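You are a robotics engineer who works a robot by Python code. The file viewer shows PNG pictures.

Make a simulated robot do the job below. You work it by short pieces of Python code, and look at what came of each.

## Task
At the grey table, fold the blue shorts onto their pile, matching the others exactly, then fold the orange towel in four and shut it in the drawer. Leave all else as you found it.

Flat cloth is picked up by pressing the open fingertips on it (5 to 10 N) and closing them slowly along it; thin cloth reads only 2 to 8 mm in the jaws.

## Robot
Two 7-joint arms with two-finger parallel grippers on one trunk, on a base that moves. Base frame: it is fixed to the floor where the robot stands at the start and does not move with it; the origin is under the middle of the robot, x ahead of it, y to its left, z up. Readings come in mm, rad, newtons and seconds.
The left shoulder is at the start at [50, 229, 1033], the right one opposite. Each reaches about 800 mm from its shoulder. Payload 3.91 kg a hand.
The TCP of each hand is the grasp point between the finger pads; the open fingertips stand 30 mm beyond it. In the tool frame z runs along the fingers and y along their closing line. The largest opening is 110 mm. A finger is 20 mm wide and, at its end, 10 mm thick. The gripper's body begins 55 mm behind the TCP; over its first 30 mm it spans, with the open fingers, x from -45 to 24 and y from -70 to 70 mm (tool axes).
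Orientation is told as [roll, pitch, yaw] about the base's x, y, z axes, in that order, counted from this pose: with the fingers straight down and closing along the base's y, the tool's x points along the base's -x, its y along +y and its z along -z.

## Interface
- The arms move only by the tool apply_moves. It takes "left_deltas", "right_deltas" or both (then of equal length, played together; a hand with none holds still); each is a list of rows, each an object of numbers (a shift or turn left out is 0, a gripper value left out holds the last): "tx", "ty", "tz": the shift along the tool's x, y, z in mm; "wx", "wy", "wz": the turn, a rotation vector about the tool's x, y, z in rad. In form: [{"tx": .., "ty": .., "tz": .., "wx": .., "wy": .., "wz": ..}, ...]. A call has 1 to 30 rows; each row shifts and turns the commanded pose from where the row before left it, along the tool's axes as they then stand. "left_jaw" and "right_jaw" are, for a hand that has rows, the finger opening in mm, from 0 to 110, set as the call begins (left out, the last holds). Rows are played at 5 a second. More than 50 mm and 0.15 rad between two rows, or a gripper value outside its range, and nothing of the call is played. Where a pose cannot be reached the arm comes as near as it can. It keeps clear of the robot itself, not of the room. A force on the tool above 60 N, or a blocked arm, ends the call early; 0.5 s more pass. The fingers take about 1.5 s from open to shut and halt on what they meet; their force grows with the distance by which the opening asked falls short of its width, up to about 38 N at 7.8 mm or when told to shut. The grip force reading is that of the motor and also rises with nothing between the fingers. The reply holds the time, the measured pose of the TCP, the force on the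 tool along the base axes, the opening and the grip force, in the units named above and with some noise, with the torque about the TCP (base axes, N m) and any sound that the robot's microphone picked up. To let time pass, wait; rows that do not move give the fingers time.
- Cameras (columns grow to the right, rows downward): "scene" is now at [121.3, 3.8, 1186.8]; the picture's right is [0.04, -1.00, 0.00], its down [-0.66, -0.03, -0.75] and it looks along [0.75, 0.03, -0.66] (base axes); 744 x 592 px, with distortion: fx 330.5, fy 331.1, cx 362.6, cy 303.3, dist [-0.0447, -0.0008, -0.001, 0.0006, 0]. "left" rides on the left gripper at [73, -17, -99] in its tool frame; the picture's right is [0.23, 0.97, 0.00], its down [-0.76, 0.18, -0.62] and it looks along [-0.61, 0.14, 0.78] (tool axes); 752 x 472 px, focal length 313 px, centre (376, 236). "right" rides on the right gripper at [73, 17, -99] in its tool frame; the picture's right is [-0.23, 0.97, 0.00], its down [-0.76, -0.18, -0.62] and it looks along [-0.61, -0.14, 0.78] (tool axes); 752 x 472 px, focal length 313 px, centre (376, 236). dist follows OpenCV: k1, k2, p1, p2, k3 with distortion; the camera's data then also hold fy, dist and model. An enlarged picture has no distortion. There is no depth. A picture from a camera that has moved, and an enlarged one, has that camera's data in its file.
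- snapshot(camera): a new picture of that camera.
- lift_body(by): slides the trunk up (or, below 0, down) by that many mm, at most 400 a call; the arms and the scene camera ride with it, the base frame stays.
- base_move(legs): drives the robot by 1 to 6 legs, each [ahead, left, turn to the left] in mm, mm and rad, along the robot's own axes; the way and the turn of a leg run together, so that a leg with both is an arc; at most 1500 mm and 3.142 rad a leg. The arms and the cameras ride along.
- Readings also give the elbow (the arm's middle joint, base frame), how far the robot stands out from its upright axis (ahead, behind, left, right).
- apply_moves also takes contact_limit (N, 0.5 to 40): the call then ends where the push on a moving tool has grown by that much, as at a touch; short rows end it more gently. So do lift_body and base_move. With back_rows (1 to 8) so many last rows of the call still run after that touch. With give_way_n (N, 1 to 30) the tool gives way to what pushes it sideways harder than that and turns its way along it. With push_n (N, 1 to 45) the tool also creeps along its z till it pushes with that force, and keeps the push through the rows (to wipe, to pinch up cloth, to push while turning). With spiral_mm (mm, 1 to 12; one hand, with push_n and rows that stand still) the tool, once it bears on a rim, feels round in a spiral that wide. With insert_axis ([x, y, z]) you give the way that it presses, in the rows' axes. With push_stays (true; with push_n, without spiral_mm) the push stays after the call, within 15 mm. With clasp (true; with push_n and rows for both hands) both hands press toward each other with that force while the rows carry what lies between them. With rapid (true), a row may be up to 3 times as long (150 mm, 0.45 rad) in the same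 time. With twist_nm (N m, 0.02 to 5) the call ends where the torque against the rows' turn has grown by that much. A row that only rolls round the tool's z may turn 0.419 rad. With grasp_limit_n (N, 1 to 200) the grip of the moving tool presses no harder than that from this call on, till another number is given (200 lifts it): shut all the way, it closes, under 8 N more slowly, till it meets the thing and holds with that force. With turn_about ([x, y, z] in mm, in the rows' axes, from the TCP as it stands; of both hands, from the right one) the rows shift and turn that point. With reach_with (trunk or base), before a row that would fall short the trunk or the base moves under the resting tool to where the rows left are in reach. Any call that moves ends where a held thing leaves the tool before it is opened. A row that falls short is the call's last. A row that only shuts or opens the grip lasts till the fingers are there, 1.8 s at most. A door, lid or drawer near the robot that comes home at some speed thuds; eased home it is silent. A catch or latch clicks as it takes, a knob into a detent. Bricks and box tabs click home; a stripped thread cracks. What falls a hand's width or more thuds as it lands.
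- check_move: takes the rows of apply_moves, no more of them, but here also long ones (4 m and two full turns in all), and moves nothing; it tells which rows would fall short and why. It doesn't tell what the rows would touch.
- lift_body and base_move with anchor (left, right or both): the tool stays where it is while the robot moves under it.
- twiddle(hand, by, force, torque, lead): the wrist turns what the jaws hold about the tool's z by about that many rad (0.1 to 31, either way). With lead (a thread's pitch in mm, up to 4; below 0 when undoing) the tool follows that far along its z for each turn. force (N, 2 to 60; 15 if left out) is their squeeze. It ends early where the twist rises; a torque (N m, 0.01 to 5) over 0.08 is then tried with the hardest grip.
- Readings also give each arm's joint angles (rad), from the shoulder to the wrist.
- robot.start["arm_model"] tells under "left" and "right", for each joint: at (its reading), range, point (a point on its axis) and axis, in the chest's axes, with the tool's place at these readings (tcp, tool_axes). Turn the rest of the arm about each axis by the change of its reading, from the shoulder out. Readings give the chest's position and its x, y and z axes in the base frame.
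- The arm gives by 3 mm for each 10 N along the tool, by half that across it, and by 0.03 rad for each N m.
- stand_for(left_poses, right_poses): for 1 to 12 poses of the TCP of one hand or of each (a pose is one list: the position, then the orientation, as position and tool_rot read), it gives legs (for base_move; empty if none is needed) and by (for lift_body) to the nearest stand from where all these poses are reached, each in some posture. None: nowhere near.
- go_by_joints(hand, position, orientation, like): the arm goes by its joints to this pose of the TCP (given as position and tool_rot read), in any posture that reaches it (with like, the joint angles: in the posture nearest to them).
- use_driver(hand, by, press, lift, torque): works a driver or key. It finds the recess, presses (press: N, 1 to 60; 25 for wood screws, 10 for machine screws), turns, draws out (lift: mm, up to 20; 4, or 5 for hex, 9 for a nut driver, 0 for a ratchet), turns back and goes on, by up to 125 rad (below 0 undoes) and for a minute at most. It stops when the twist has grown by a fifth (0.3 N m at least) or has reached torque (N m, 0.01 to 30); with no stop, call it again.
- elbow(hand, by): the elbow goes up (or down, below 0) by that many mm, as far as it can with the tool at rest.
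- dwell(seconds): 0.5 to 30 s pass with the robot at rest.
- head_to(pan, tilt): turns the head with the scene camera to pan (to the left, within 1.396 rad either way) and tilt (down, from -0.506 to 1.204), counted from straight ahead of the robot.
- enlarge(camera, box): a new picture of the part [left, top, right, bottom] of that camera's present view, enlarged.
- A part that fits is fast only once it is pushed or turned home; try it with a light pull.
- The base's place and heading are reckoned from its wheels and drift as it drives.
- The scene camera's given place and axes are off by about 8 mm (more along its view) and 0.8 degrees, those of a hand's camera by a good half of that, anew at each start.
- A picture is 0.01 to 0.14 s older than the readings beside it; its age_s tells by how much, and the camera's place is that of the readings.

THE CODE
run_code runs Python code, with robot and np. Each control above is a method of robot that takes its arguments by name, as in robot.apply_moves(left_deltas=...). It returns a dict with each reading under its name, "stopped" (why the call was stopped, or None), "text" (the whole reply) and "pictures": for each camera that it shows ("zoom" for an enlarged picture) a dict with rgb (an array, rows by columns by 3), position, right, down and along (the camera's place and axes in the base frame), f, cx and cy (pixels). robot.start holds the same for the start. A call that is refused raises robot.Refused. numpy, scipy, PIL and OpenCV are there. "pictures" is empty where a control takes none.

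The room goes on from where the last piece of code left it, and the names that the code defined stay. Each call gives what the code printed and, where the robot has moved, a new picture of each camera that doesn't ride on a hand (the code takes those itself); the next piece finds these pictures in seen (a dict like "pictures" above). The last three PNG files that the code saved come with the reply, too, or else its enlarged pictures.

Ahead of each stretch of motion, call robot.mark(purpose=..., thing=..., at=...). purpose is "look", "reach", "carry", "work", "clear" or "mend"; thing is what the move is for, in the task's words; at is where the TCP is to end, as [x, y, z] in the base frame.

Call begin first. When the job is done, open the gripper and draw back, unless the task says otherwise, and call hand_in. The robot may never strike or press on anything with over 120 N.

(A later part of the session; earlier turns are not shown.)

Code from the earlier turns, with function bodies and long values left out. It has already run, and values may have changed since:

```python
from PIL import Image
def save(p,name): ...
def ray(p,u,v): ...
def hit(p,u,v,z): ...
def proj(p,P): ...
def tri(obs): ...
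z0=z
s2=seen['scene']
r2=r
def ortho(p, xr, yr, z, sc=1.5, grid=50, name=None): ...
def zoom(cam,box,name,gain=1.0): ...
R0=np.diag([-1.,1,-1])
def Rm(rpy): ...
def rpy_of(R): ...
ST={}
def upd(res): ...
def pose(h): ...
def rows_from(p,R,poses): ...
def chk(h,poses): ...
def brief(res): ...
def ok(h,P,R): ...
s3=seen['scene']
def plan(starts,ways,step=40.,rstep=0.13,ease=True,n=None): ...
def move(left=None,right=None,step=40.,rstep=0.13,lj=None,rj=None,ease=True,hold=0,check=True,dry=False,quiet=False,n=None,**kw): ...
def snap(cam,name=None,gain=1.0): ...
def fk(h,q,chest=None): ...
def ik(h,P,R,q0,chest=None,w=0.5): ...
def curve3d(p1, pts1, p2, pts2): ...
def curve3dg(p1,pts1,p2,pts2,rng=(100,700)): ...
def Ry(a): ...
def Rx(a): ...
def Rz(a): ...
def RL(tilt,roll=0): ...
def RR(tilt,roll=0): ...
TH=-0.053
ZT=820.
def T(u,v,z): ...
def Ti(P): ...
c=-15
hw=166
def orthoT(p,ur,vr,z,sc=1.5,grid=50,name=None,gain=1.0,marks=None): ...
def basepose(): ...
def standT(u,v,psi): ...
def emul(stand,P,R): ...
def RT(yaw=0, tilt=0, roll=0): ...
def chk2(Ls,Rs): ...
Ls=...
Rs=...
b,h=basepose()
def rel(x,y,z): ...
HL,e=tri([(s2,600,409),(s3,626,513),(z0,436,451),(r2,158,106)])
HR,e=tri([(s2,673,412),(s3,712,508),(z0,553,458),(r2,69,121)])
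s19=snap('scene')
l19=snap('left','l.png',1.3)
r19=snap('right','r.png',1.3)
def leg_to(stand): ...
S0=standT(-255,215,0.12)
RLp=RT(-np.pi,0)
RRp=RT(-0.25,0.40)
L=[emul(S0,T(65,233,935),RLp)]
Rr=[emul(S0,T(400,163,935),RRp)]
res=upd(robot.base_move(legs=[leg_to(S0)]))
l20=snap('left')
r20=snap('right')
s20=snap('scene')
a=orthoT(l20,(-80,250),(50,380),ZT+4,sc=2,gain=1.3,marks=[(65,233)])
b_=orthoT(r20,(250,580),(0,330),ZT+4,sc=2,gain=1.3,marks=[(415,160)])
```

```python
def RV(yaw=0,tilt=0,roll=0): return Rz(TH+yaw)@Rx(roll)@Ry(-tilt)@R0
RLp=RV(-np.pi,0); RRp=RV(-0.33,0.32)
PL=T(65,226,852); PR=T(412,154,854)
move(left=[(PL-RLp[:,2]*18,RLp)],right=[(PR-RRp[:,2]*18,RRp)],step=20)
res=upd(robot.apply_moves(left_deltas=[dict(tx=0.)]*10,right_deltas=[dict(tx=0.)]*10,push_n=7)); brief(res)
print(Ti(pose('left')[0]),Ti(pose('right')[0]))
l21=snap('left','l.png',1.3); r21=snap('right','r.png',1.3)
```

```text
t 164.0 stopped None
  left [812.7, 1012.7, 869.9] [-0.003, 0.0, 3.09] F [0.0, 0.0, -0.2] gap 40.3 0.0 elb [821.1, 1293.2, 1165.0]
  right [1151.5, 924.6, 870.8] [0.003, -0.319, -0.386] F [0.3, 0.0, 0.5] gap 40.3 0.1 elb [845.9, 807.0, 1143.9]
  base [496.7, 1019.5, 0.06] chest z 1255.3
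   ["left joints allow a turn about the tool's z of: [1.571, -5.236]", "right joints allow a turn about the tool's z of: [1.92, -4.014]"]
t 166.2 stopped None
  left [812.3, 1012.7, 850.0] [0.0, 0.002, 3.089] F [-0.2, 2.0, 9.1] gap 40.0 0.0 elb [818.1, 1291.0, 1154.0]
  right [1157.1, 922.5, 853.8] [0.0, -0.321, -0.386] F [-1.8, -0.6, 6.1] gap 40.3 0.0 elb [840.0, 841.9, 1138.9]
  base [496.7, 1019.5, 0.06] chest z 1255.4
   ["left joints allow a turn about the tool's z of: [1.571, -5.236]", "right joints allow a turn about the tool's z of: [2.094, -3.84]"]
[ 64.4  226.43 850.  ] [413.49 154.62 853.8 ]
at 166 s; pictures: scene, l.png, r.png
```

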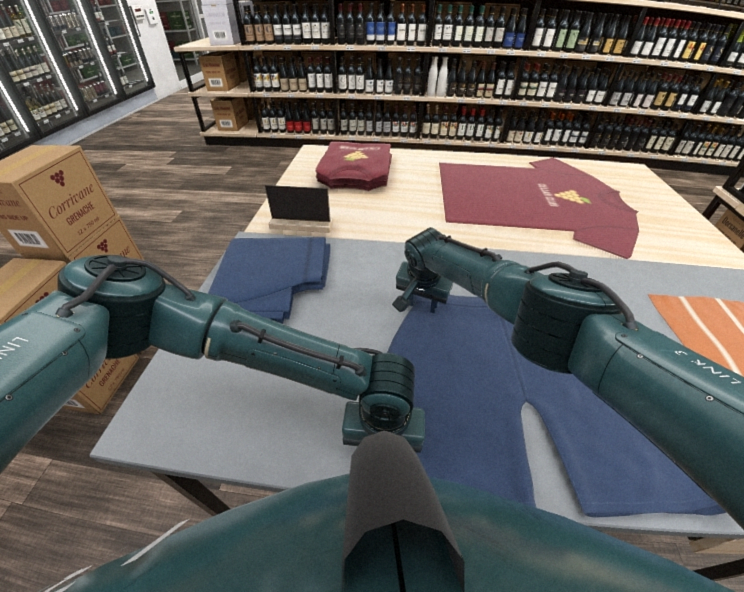

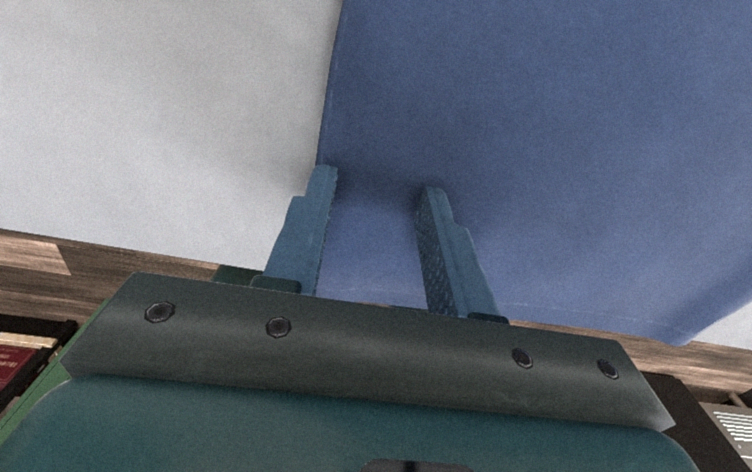

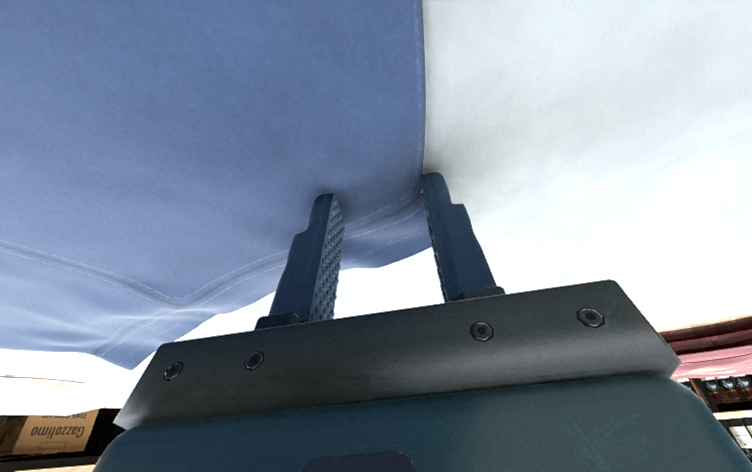

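```python
res=upd(robot.apply_moves(left_deltas=[dict(tx=0.)]*8,right_deltas=[dict(tx=0.)]*8,left_jaw=0,right_jaw=0,push_n=7,grasp_limit_n=40)); brief(res)
l22=snap('left','l.png',1.3); r22=snap('right','r.png',1.3)
```

```text
t 172.8 stopped None
  left [812.6, 1012.5, 850.1] [0.0, 0.0, 3.086] F [-0.1, 1.0, 7.0] gap 3.0 4.3 elb [817.9, 1290.0, 1153.1]
  right [1158.1, 922.7, 853.9] [0.002, -0.32, -0.386] F [-1.8, -0.3, 7.4] gap 3.7 38.4 elb [838.8, 846.9, 1139.0]
  base [496.7, 1019.5, 0.06] chest z 1255.2
   ["left joints allow a turn about the tool's z of: [1.571, -5.236]", "right joints allow a turn about the tool's z of: [2.094, -3.84]"]
at 173 s; pictures: scene, l.png, r.png
```

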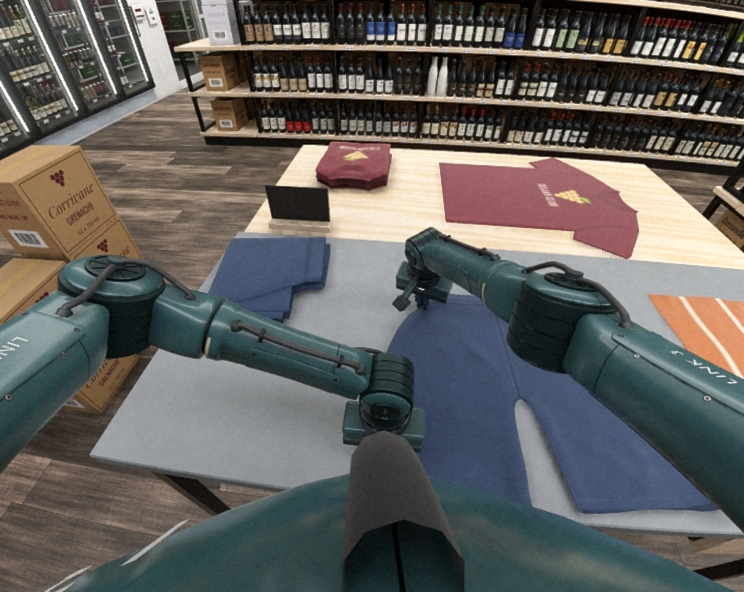

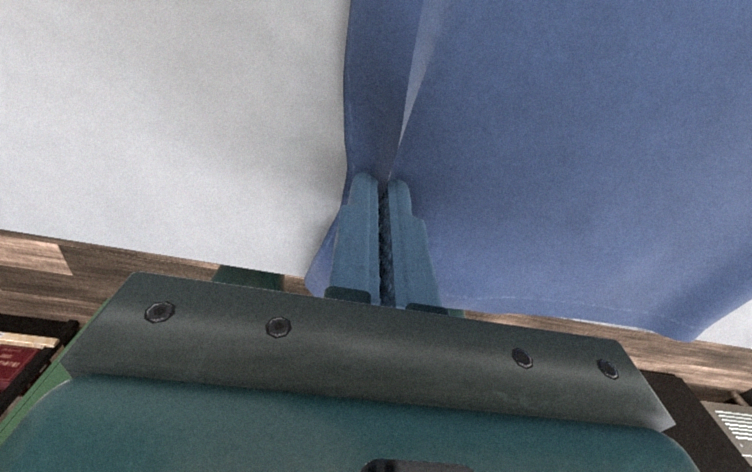

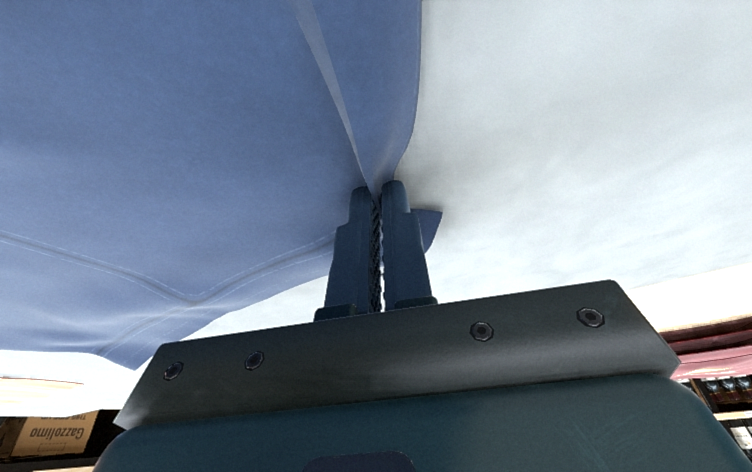

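```python
ZT=819.
s22=snap('scene')
a=orthoT(s20,(-50,560),(-400,300),ZT+5,sc=0.95,gain=1.3); b_=orthoT(s22,(-50,560),(-400,300),ZT+5,sc=0.95,gain=1.3)
Image.fromarray(np.hstack([a,b_])).save('o0.png')
S1=standT(-278,-325,0.49)
L1=[(T(72,210,900),RV(-np.pi,0)),(T(92,165,995),RV(-np.pi-0.1,0))]
R1=[(T(420,147,882),RV(-0.3,0.34)),(T(438,126,918),RV(-0.15,0.42))]
Ls=L1+[emul(S1,T(102,-299,872),RV(-np.pi+0.14,0,-0.2))]
Rs=R1+[emul(S1,T(432,-185,868),RV(0.47,0.42,0.4))]
print(chk2(Ls,Rs))
```

```text
right hand would fall short: row 3 (row 3: the arm is stretched; short by 3.0 mm and 0.017 rad; the last pose is in reach with the trunk moved by -50.0 mm; with reach_with the robot looks for a place from which the rows are in reach)
at 173 s; pictures: scene, o0.png
```

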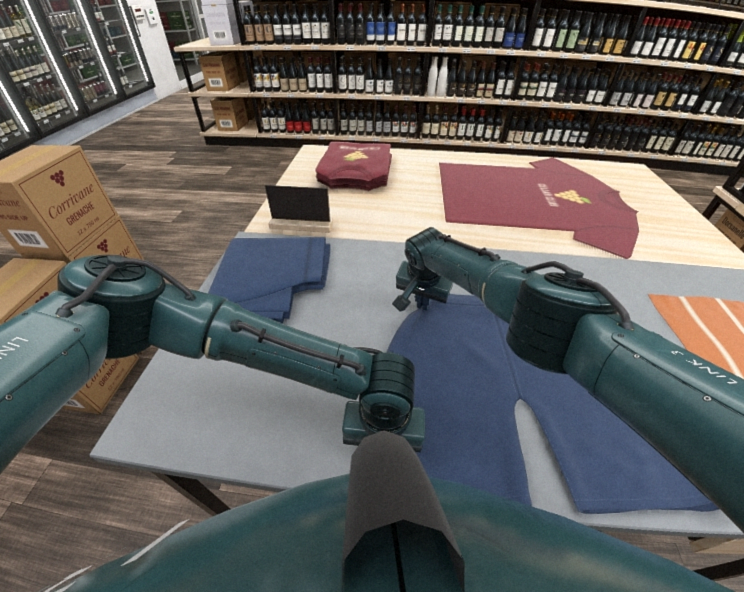

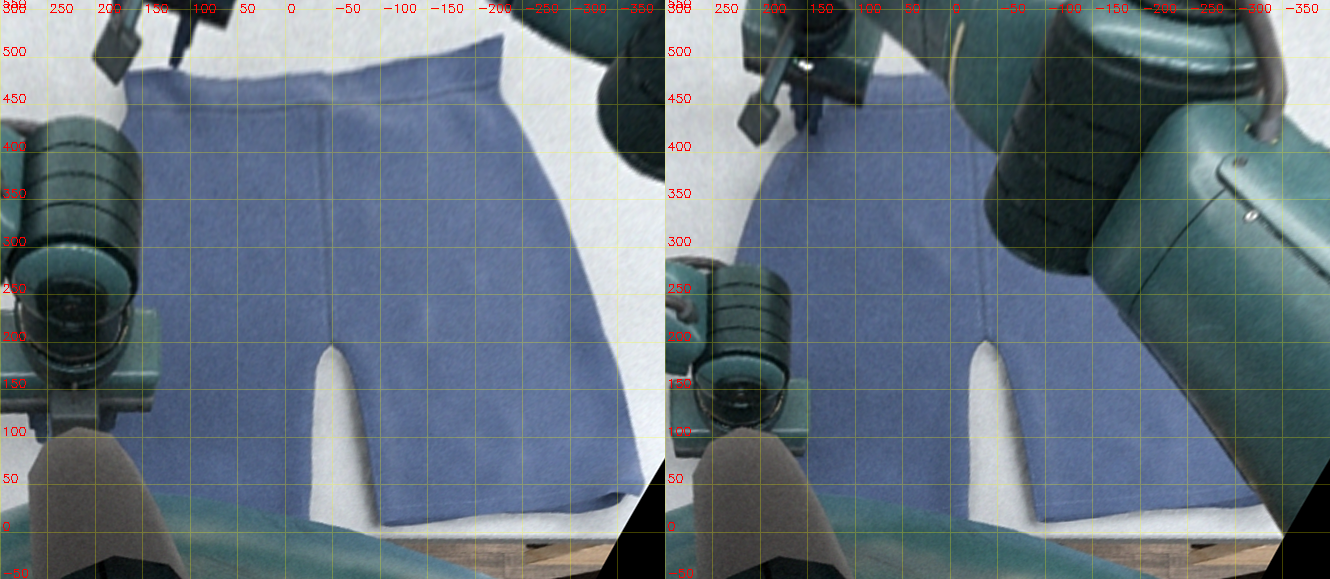

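```python
robot.mark(purpose='work',thing='blue shorts',at=[float(x) for x in T(102,-315,872)])
S1=standT(-278,-338,0.49)
L1=[(T(72,212,898),RV(-np.pi,0)),(T(92,165,1000),RV(-np.pi-0.1,0))]
R1=[(T(420,148,880),RV(-0.3,0.34)),(T(438,126,922),RV(-0.15,0.42))]
move(left=L1,right=R1,step=20)
assert ST['left_finger_gap']>2 and ST['right_finger_gap']>2
print(leg_to(S1))
```

```text
t 175.3 stopped None
  left [836.8, 949.9, 997.7] [0.0, 0.004, 2.993] F [0.9, -0.2, -0.8] gap 2.2 37.7 elb [837.0, 1247.1, 1231.1]
  right [1180.1, 891.8, 919.1] [-0.003, -0.416, -0.201] F [-1.1, -0.2, 0.4] gap 3.7 37.8 elb [852.1, 761.8, 1163.9]
  base [496.7, 1019.5, 0.06] chest z 1255.2
   ["left joints allow a turn about the tool's z of: [1.222, -4.887]", "right joints allow a turn about the tool's z of: [2.269, -3.84]"]
[-191.45820653503753, -524.6081066802333, 0.377]
at 176 s; pictures: scene
```

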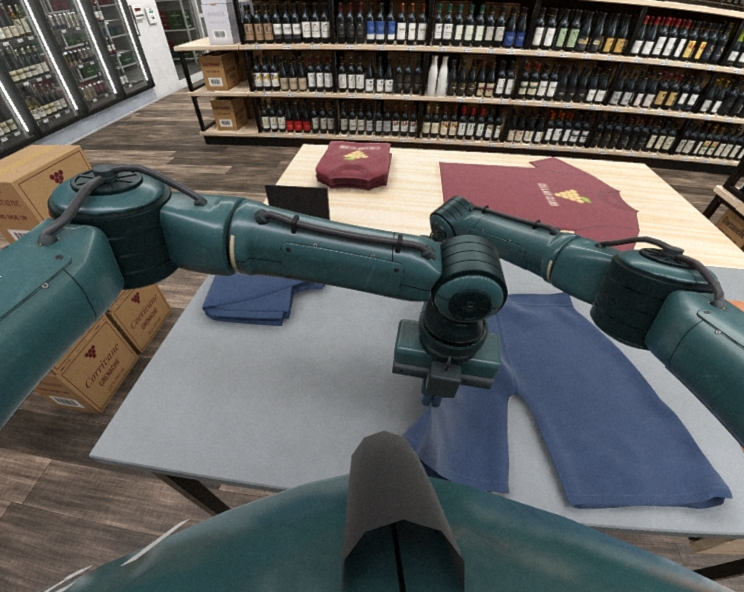

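```python
res=upd(robot.base_move(legs=[leg_to(S1)])); brief(res)
print(Ti(pose('left')[0]),Ti(pose('right')[0]),Ti(basepose()[0]))
l23=snap('left','l.png',1.3); r23=snap('right','r.png',1.3); s23=snap('scene')
orthoT(s23,(-50,560),(-420,200),ZT+6,sc=1.4,gain=1.3,name='o0.png');
```

```text
t 181.0 stopped None
  left [779.5, 525.1, 997.3] [0.0, 0.004, -2.908] F [1.0, 0.4, -0.6] gap 2.2 37.5 elb [669.1, 801.2, 1230.9]
  right [1119.7, 600.0, 918.7] [-0.004, -0.415, 0.185] F [-0.2, 0.1, 0.3] gap 3.3 38.3 elb [865.0, 356.1, 1164.1]
  base [435.7, 455.0, 0.454] chest z 1255.0
[  57.47 -262.22  997.3 ] [ 393.23 -169.41  918.7 ] [-282.13 -350.44    0.  ]
at 181 s; pictures: scene, l.png, r.png, o0.png
```

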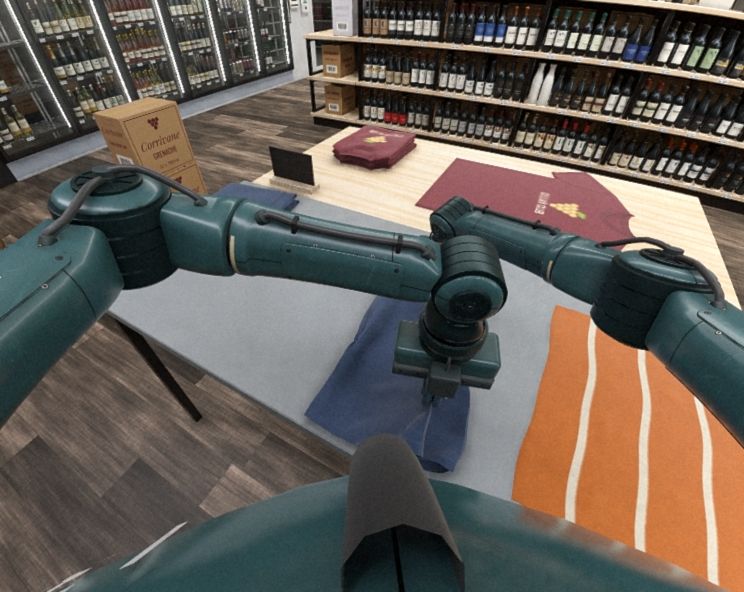

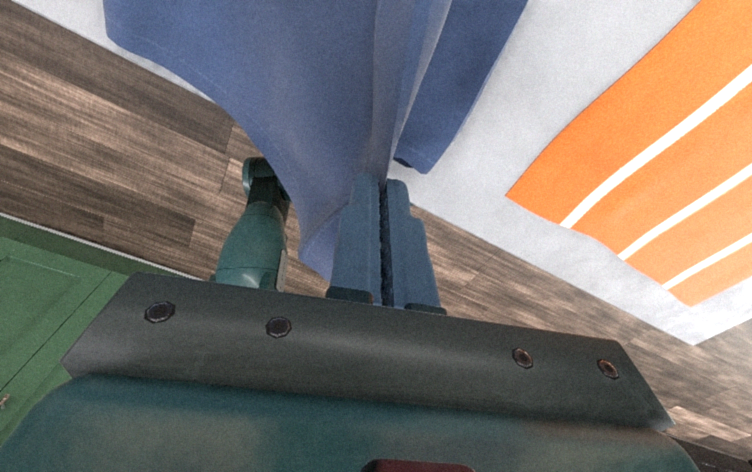

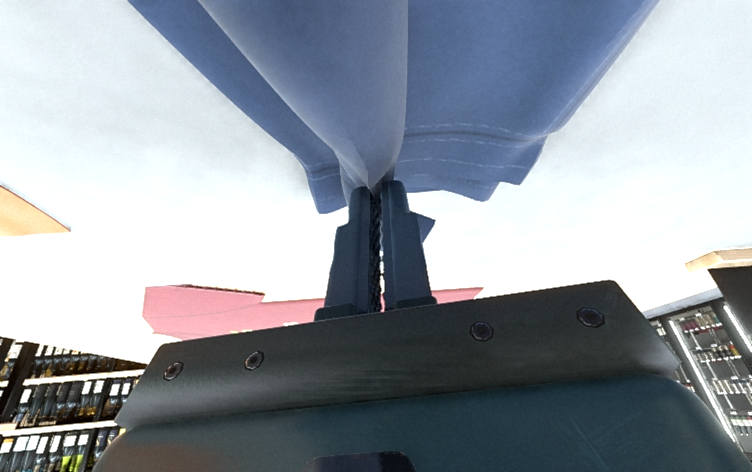

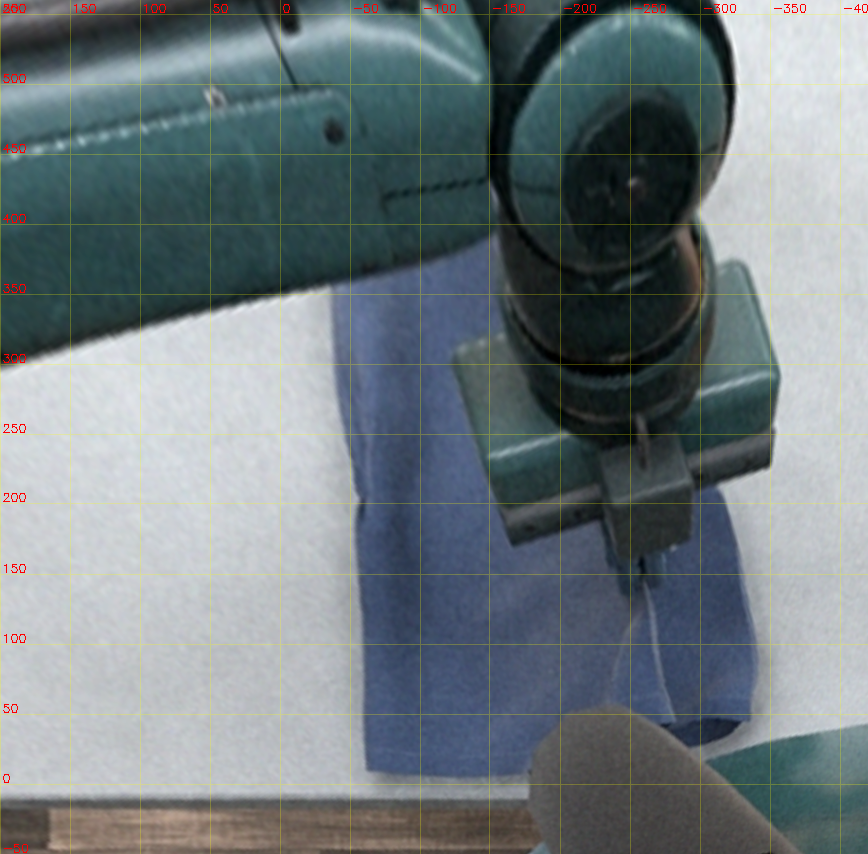

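```python
a=orthoT(l23,(-50,250),(-400,-20),ZT+6,sc=1.8,gain=1.3)
b_=orthoT(r23,(300,600),(-330,50),ZT+6,sc=1.8,gain=1.3)
Image.fromarray(np.hstack([a,b_])).save('o0.png')
zr=zoom('right',[270,90,570,260],'zb.png',1.3)
```

```text
at 181 s; pictures: o0.png, zb.png
```

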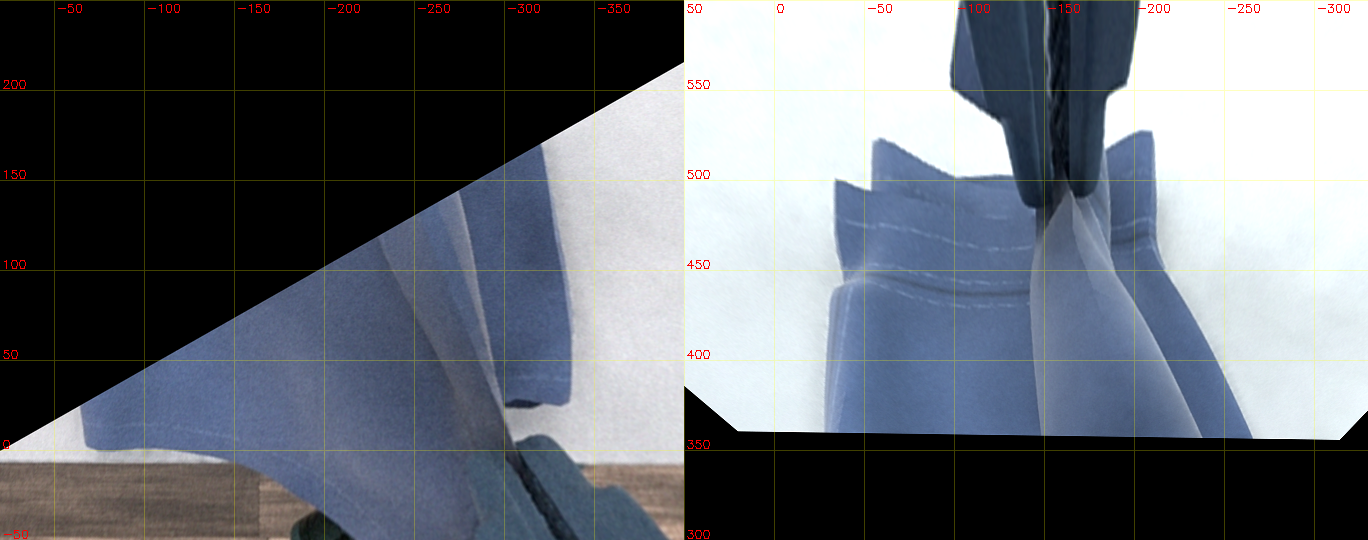

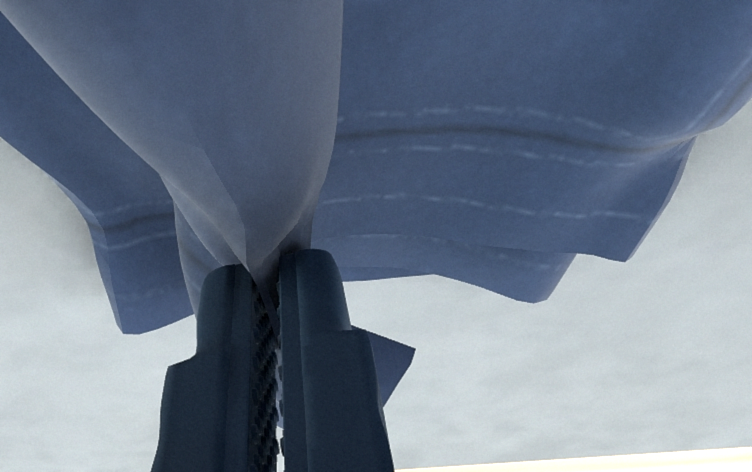

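```python
RLe=RV(-np.pi+0.10,0,-0.25); RRe=RV(0.42,0.42,0.42)
PLe=T(97,-296,843)-RLe@np.array([0,0,28]); PRe=T(427,-181,843)-RRe@np.array([7,0,27])
print(Ti(PLe),Ti(PRe))
L=[(T(82,-292,935),RV(-np.pi+0.16,0,-0.15)),(PLe,RLe)]
Rr=[(T(407,-186,898),RV(0.35,0.42,0.25)),(PRe,RRe)]
move(left=L,right=Rr,step=16,hold=2)
l24=snap('left','l.png',1.3); r24=snap('right','r.png',1.3); s24=snap('scene')
orthoT(s24,(-50,560),(-420,200),ZT+10,sc=1.4,gain=1.3,name='o0.png');
```

```text
[  97.69 -302.89  870.13] [ 427.36 -193.12  868.12]
t 184.4 stopped None
  left [817.7, 482.4, 869.8] [-0.25, 0.0, -3.089] F [0.0, -0.1, 0.1] gap 2.2 37.4 elb [676.0, 678.0, 1159.0]
  right [1152.8, 574.2, 867.8] [0.45, -0.377, 0.186] F [-0.8, 0.5, 0.6] gap 3.3 38.2 elb [849.9, 366.1, 1132.9]
  base [435.7, 454.8, 0.454] chest z 1254.8
   ["left joints allow a turn about the tool's z of: [1.047, -5.061]", "right joints allow a turn about the tool's z of: [3.142, -2.967]"]
at 184 s; pictures: scene, l.png, r.png, o0.png
```

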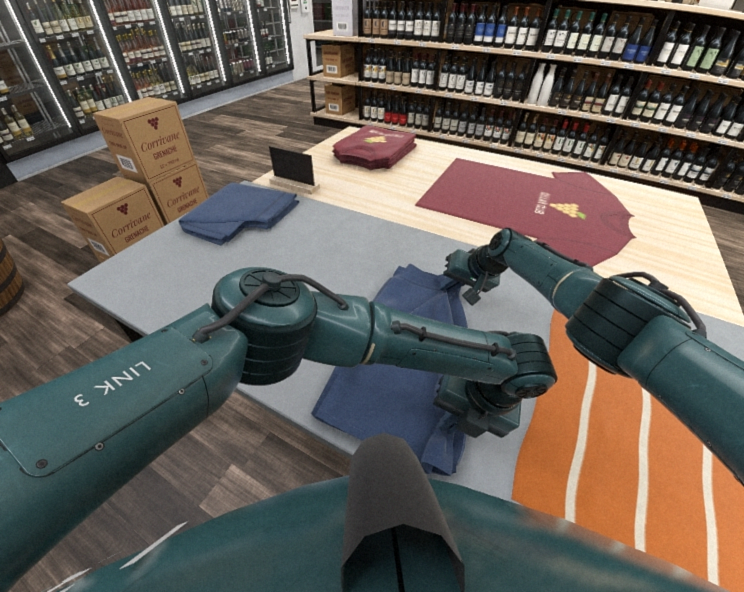

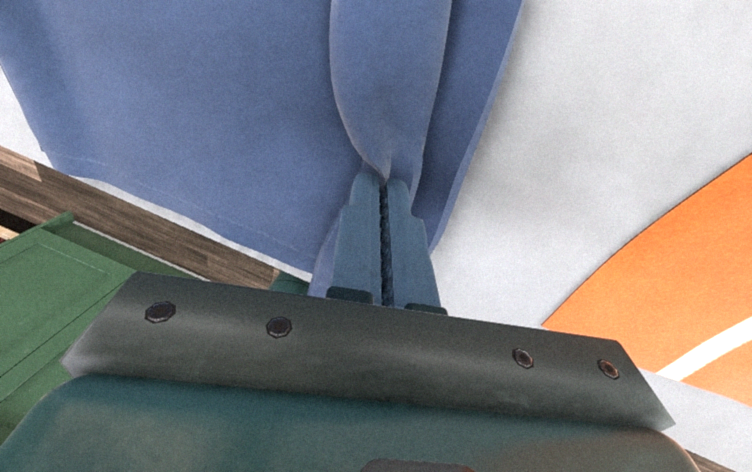

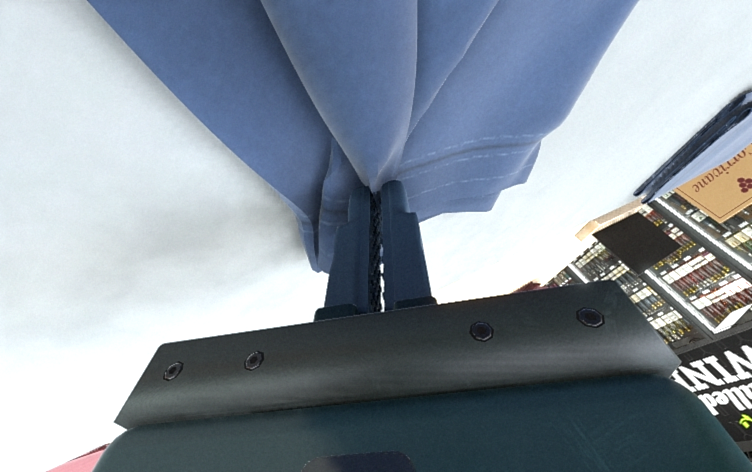

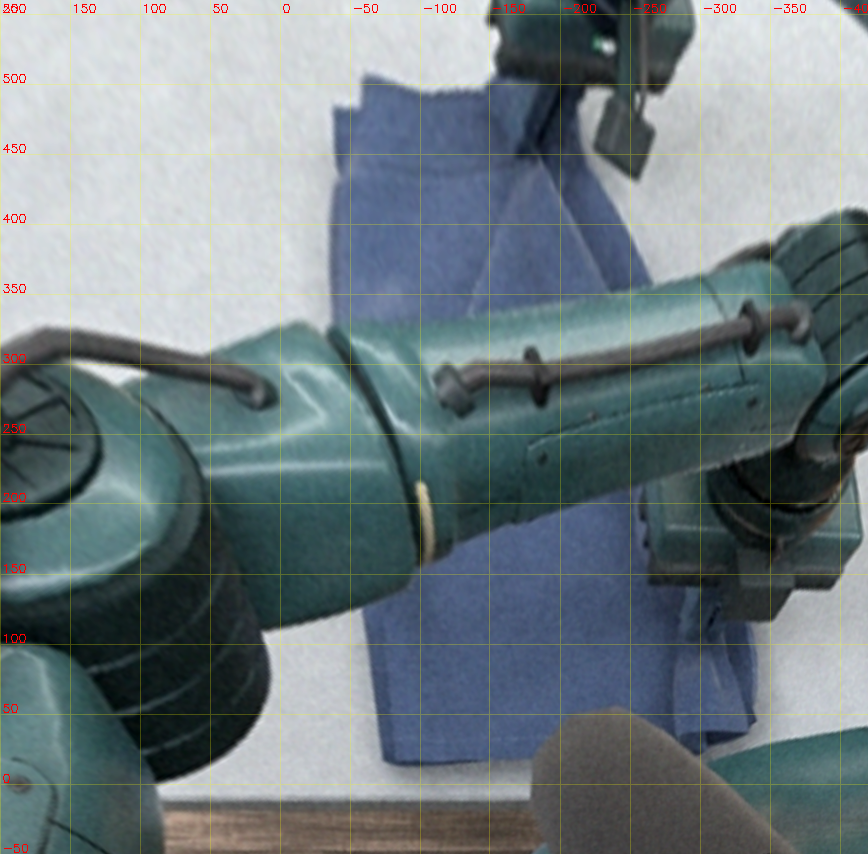

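```python
robot.mark(purpose='clear',thing='blue shorts',at=[float(x) for x in T(97,-335,930)])
res=upd(robot.apply_moves(left_deltas=[dict(tx=0.)]*3,right_deltas=[dict(tx=0.)]*3,left_jaw=36,right_jaw=36,grasp_limit_n=200))
pl,Rl=pose('left'); pr,Rr_=pose('right')
dv=Rz(TH)@np.array([0,-1,0.])
L=[(pl+dv*22+[0,0,8],Rl),(pl+dv*32+[0,0,60],RV(-np.pi+0.10,0,0))]
Rr=[(pr+dv*25+[0,0,8],Rr_),(pr+dv*50+[0,0,65],RV(0.42,0.42,0.2))]
move(left=L,right=Rr,step=12,hold=1)
l25=snap('left','l.png',1.3); r25=snap('right','r.png',1.3); s25=snap('scene')
```

```text
t 188.3 stopped None
  left [816.7, 451.7, 928.8] [-0.002, 0.002, -3.089] F [0.0, 0.0, -0.1] gap 36.3 0.1 elb [665.1, 710.9, 1132.7]
  right [1150.9, 524.4, 933.0] [0.223, -0.407, 0.278] F [0.0, 0.6, 0.3] gap 35.5 0.0 elb [874.8, 263.0, 1159.0]
  base [435.7, 454.8, 0.454] chest z 1255.0
   ["left joints allow a turn about the tool's z of: [1.047, -3.491]", "right joints allow a turn about the tool's z of: [2.618, -3.491]"]
at 188 s; pictures: scene, l.png, r.png
```

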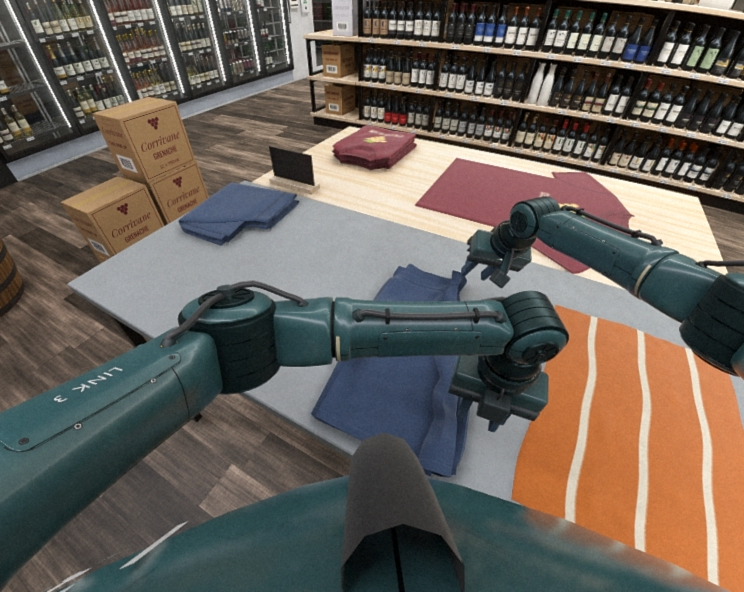

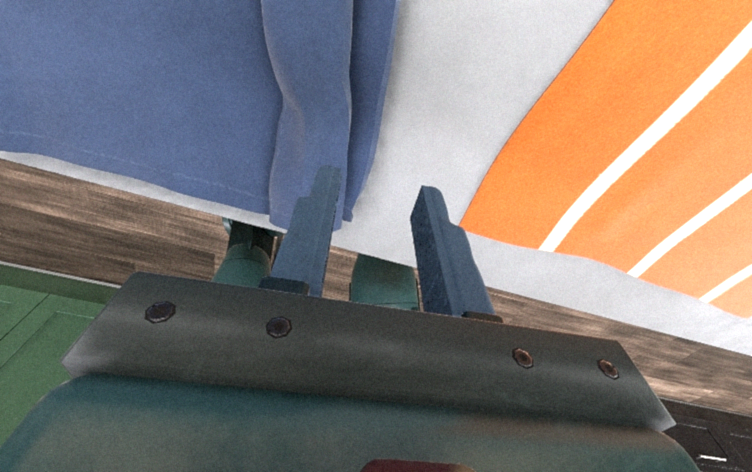

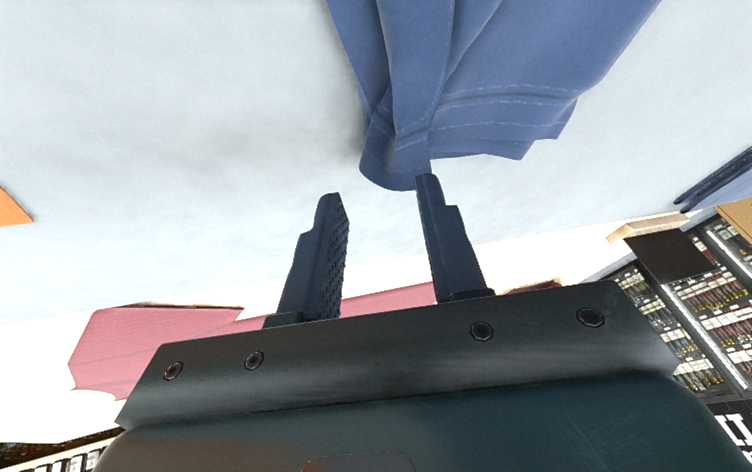

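```python
zl=zoom('left',[200,0,460,240],'za.png',1.6)
zr=zoom('right',[300,0,600,200],'zb.png',1.4)
zs=zoom('scene',[390,345,500,485],'zc.png',1.8)
```

```text
at 188 s; pictures: za.png, zb.png, zc.png
```

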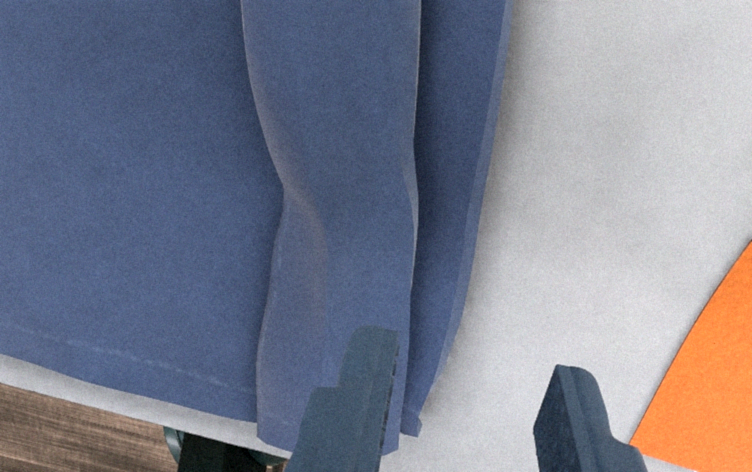

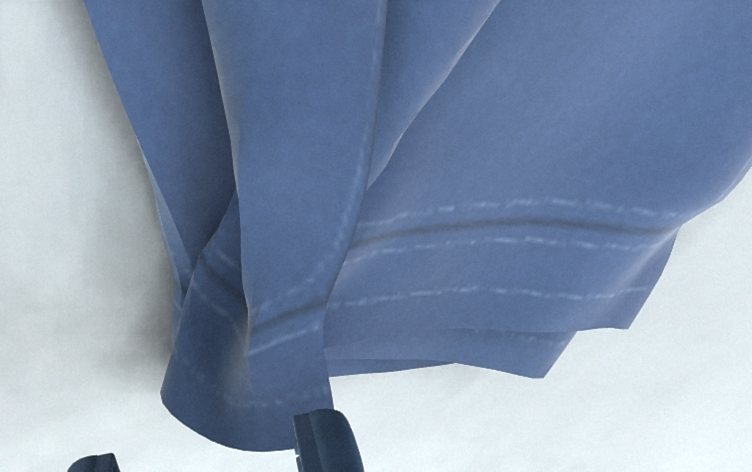

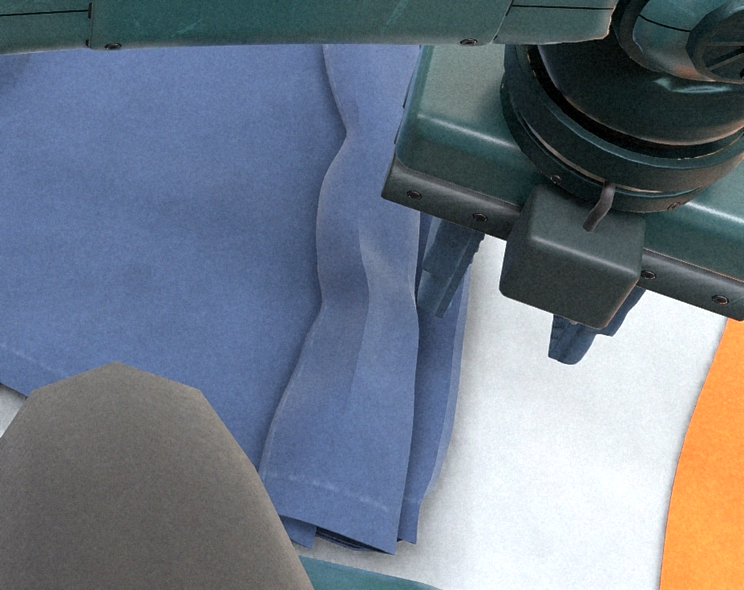

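```python
for nm,o_ in [('flap corner',[(zl,258,437),(zs,260,470)]),('fold corner',[(zl,397,449),(zs,396,553)]),('bottom corner',[(zl,421,436),(zs,417,542)]),('notch',[(zl,283,187),(zs,322,303)]),('inner hem',[(l24,57,172),(s24,313,414)])]:
    P,e=tri(o_); print(nm,Ti(P),e)
zs2=zoom('scene',[370,245,490,305],'zc.png',1.8)
a=orthoT(l25,(-30,250),(-400,-60),ZT+22,sc=1.9,gain=1.4)
b_=orthoT(r25,(300,580),(-330,10),ZT+22,sc=1.9,gain=1.3)
Image.fromarray(np.hstack([a,b_])).save('o0.png')
```

```text
flap corner [  27.56 -280.49  855.13] [[-4.9, -1.5], [3.7, 2.7]]
fold corner [  29.06 -332.81  842.96] [[5.8, 1.8], [-6.0, -2.8]]
bottom corner [  37.08 -339.26  841.8 ] [[4.5, 1.3], [-4.6, -1.9]]
notch [ 108.8  -275.88  844.2 ] [[0.5, 0.2], [-0.3, -0.2]]
inner hem [ 10.11 -87.21 834.75] [[-15.0, -6.5], [1.4, 4.1]]
at 188 s; pictures: zc.png, o0.png
```

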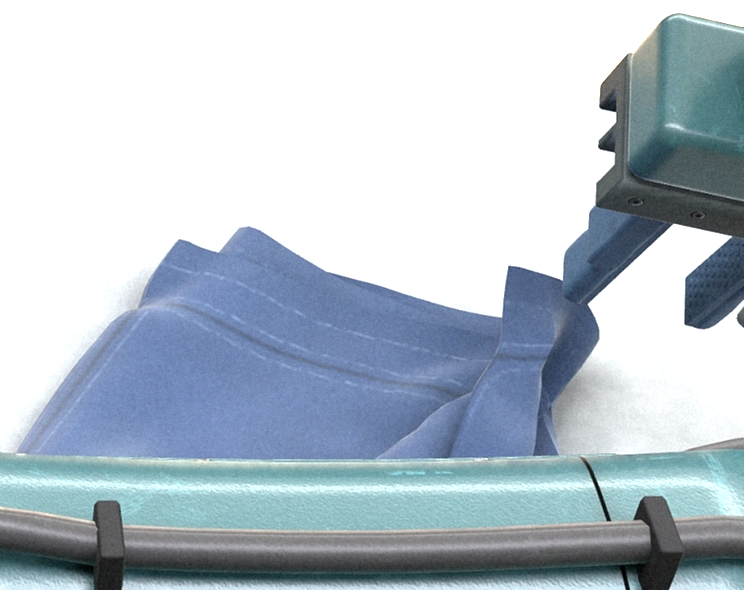

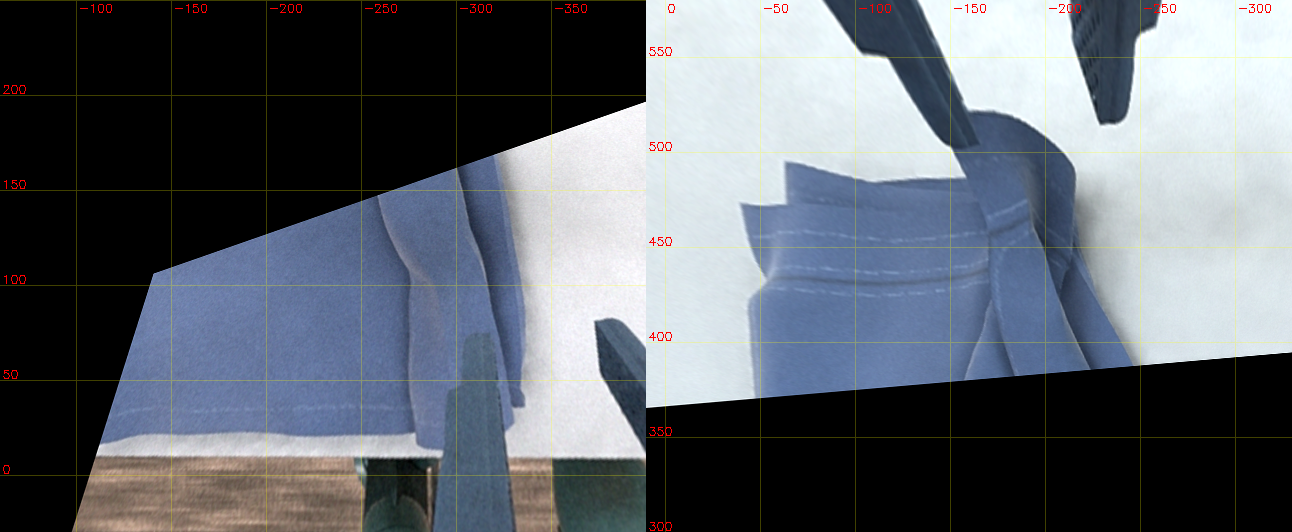

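```python
robot.mark(purpose='mend',thing='rolled edge of the blue shorts',at=[float(x) for x in T(118,-240,865)])
RLs=RV(-np.pi/2+0.16,0); RRs=RV(0.38,0.40)
L=[(T(120,-238,935),RLs)]; Rr=[(T(385,-125,935),RRs)]
move(left=L,right=Rr,lj=100,rj=14,step=25)
l26=snap('left','l.png',1.4); r26=snap('right','r.png',1.3); s26=snap('scene')
a=orthoT(l26,(-30,400),(-400,-100),ZT+25,sc=1.7,gain=1.5)
b_=orthoT(r26,(130,560),(-330,0),ZT+25,sc=1.7,gain=1.3)
Image.fromarray(np.hstack([a,b_])).save('o0.png')
```

```text
t 191.8 stopped None
  left [843.8, 546.3, 935.0] [-0.005, -0.002, -1.459] F [0.2, -0.3, 0.1] gap 99.5 0.0 elb [637.9, 763.9, 1098.9]
  right [1113.1, 645.3, 934.7] [0.0, -0.398, 0.328] F [0.3, 0.1, 0.4] gap 13.3 0.2 elb [851.1, 398.9, 1170.0]
  base [435.7, 454.8, 0.454] chest z 1255.0
   ["left joints allow a turn about the tool's z of: [2.443, -3.84]", "right joints allow a turn about the tool's z of: [2.269, -3.665]"]
at 192 s; pictures: scene, l.png, r.png, o0.png
```

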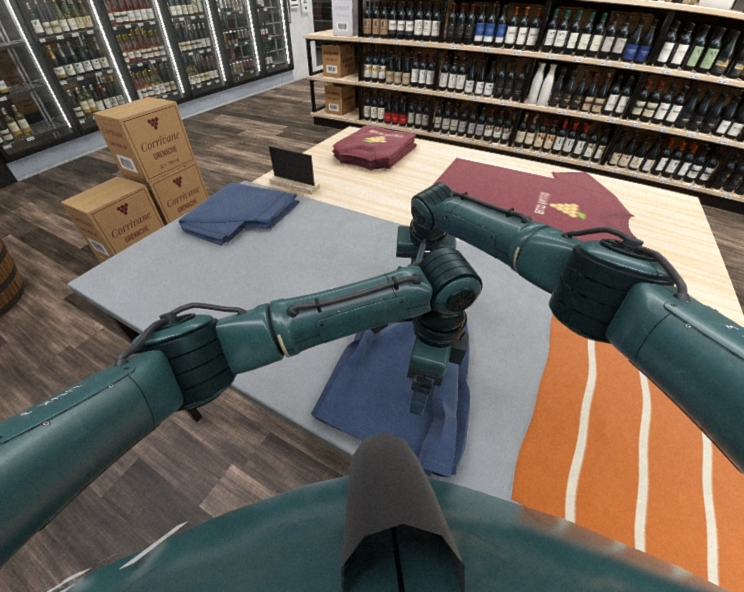

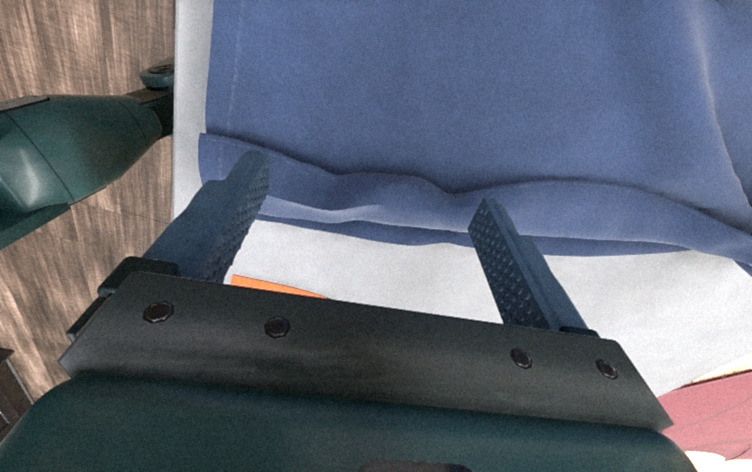

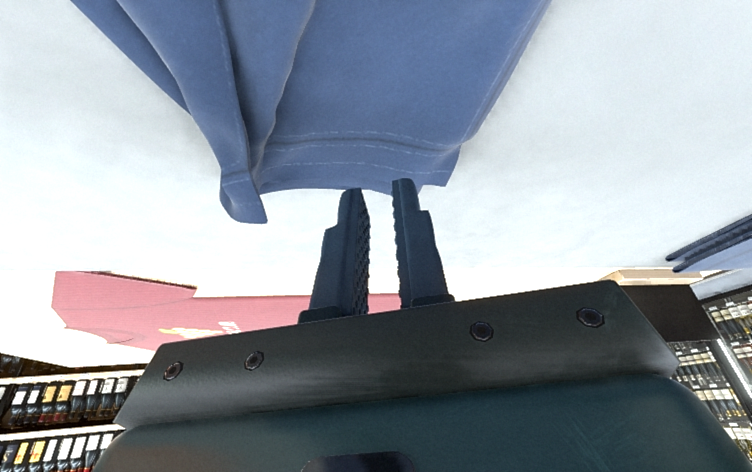

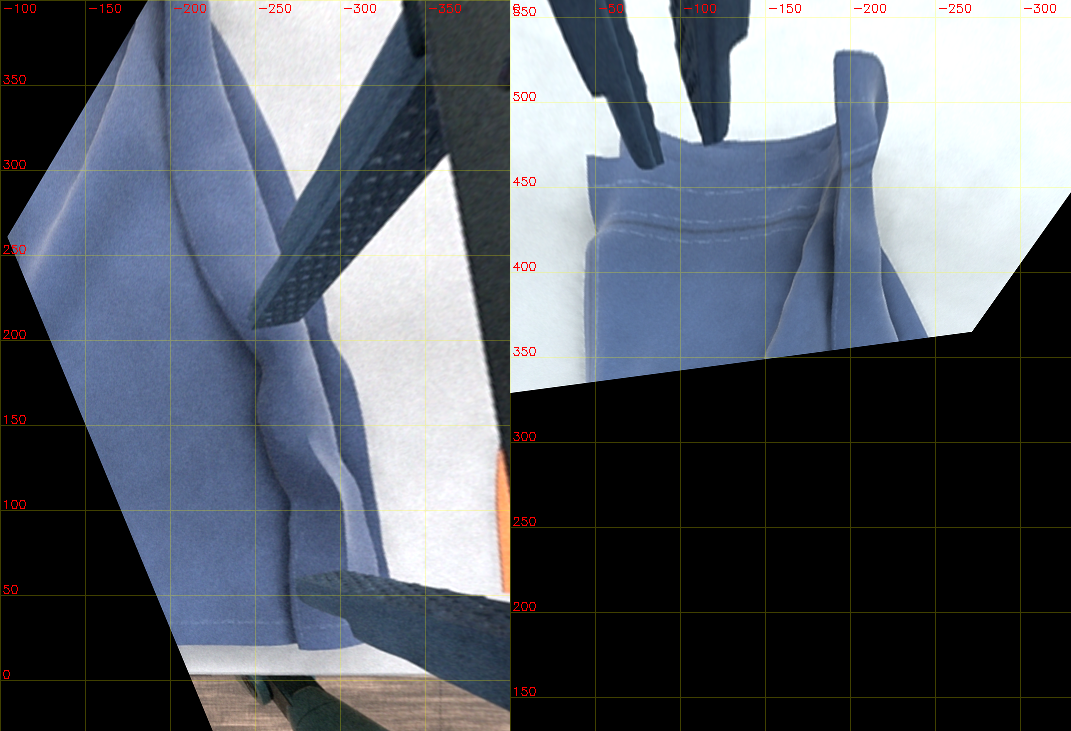

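```python
RLs=RV(-np.pi/2+0.19,0); RRs=RV(0.38,0.40)
def tipR(u,v,z): return T(u,v,z)-RRs@np.array([10,0,30])
move(left=[(T(118,-243,885),RLs)],right=[(tipR(350,-150,855),RRs)],step=20,quiet=True)
move(left=[(T(118,-243,861),RLs)],right=[(tipR(350,-150,832),RRs)],step=5,ease=False,contact_limit=2.0)
res=upd(robot.dwell(seconds=0.5)); print(res['left_force'],res['right_force'])
l27=snap('left','l.png',1.4); r27=snap('right','r.png',1.3)
```

```text
t 194.8 stopped None
  left [840.9, 540.6, 861.8] [0.0, 0.0, -1.438] F [0.3, 0.0, 0.0] gap 99.5 0.1 elb [626.1, 748.9, 1076.0]
  right [1075.2, 621.1, 863.8] [0.0, -0.398, 0.328] F [0.4, 0.3, 0.9] gap 13.3 0.0 elb [852.8, 357.1, 1134.8]
  base [435.7, 454.8, 0.454] chest z 1255.7
   ["left joints allow a turn about the tool's z of: [2.443, -3.491]", "right joints allow a turn about the tool's z of: [2.269, -4.014]"]
[0.1, 0.1, -0.2] [0.4, 0.2, 1.0]
at 195 s; pictures: scene, l.png, r.png
```

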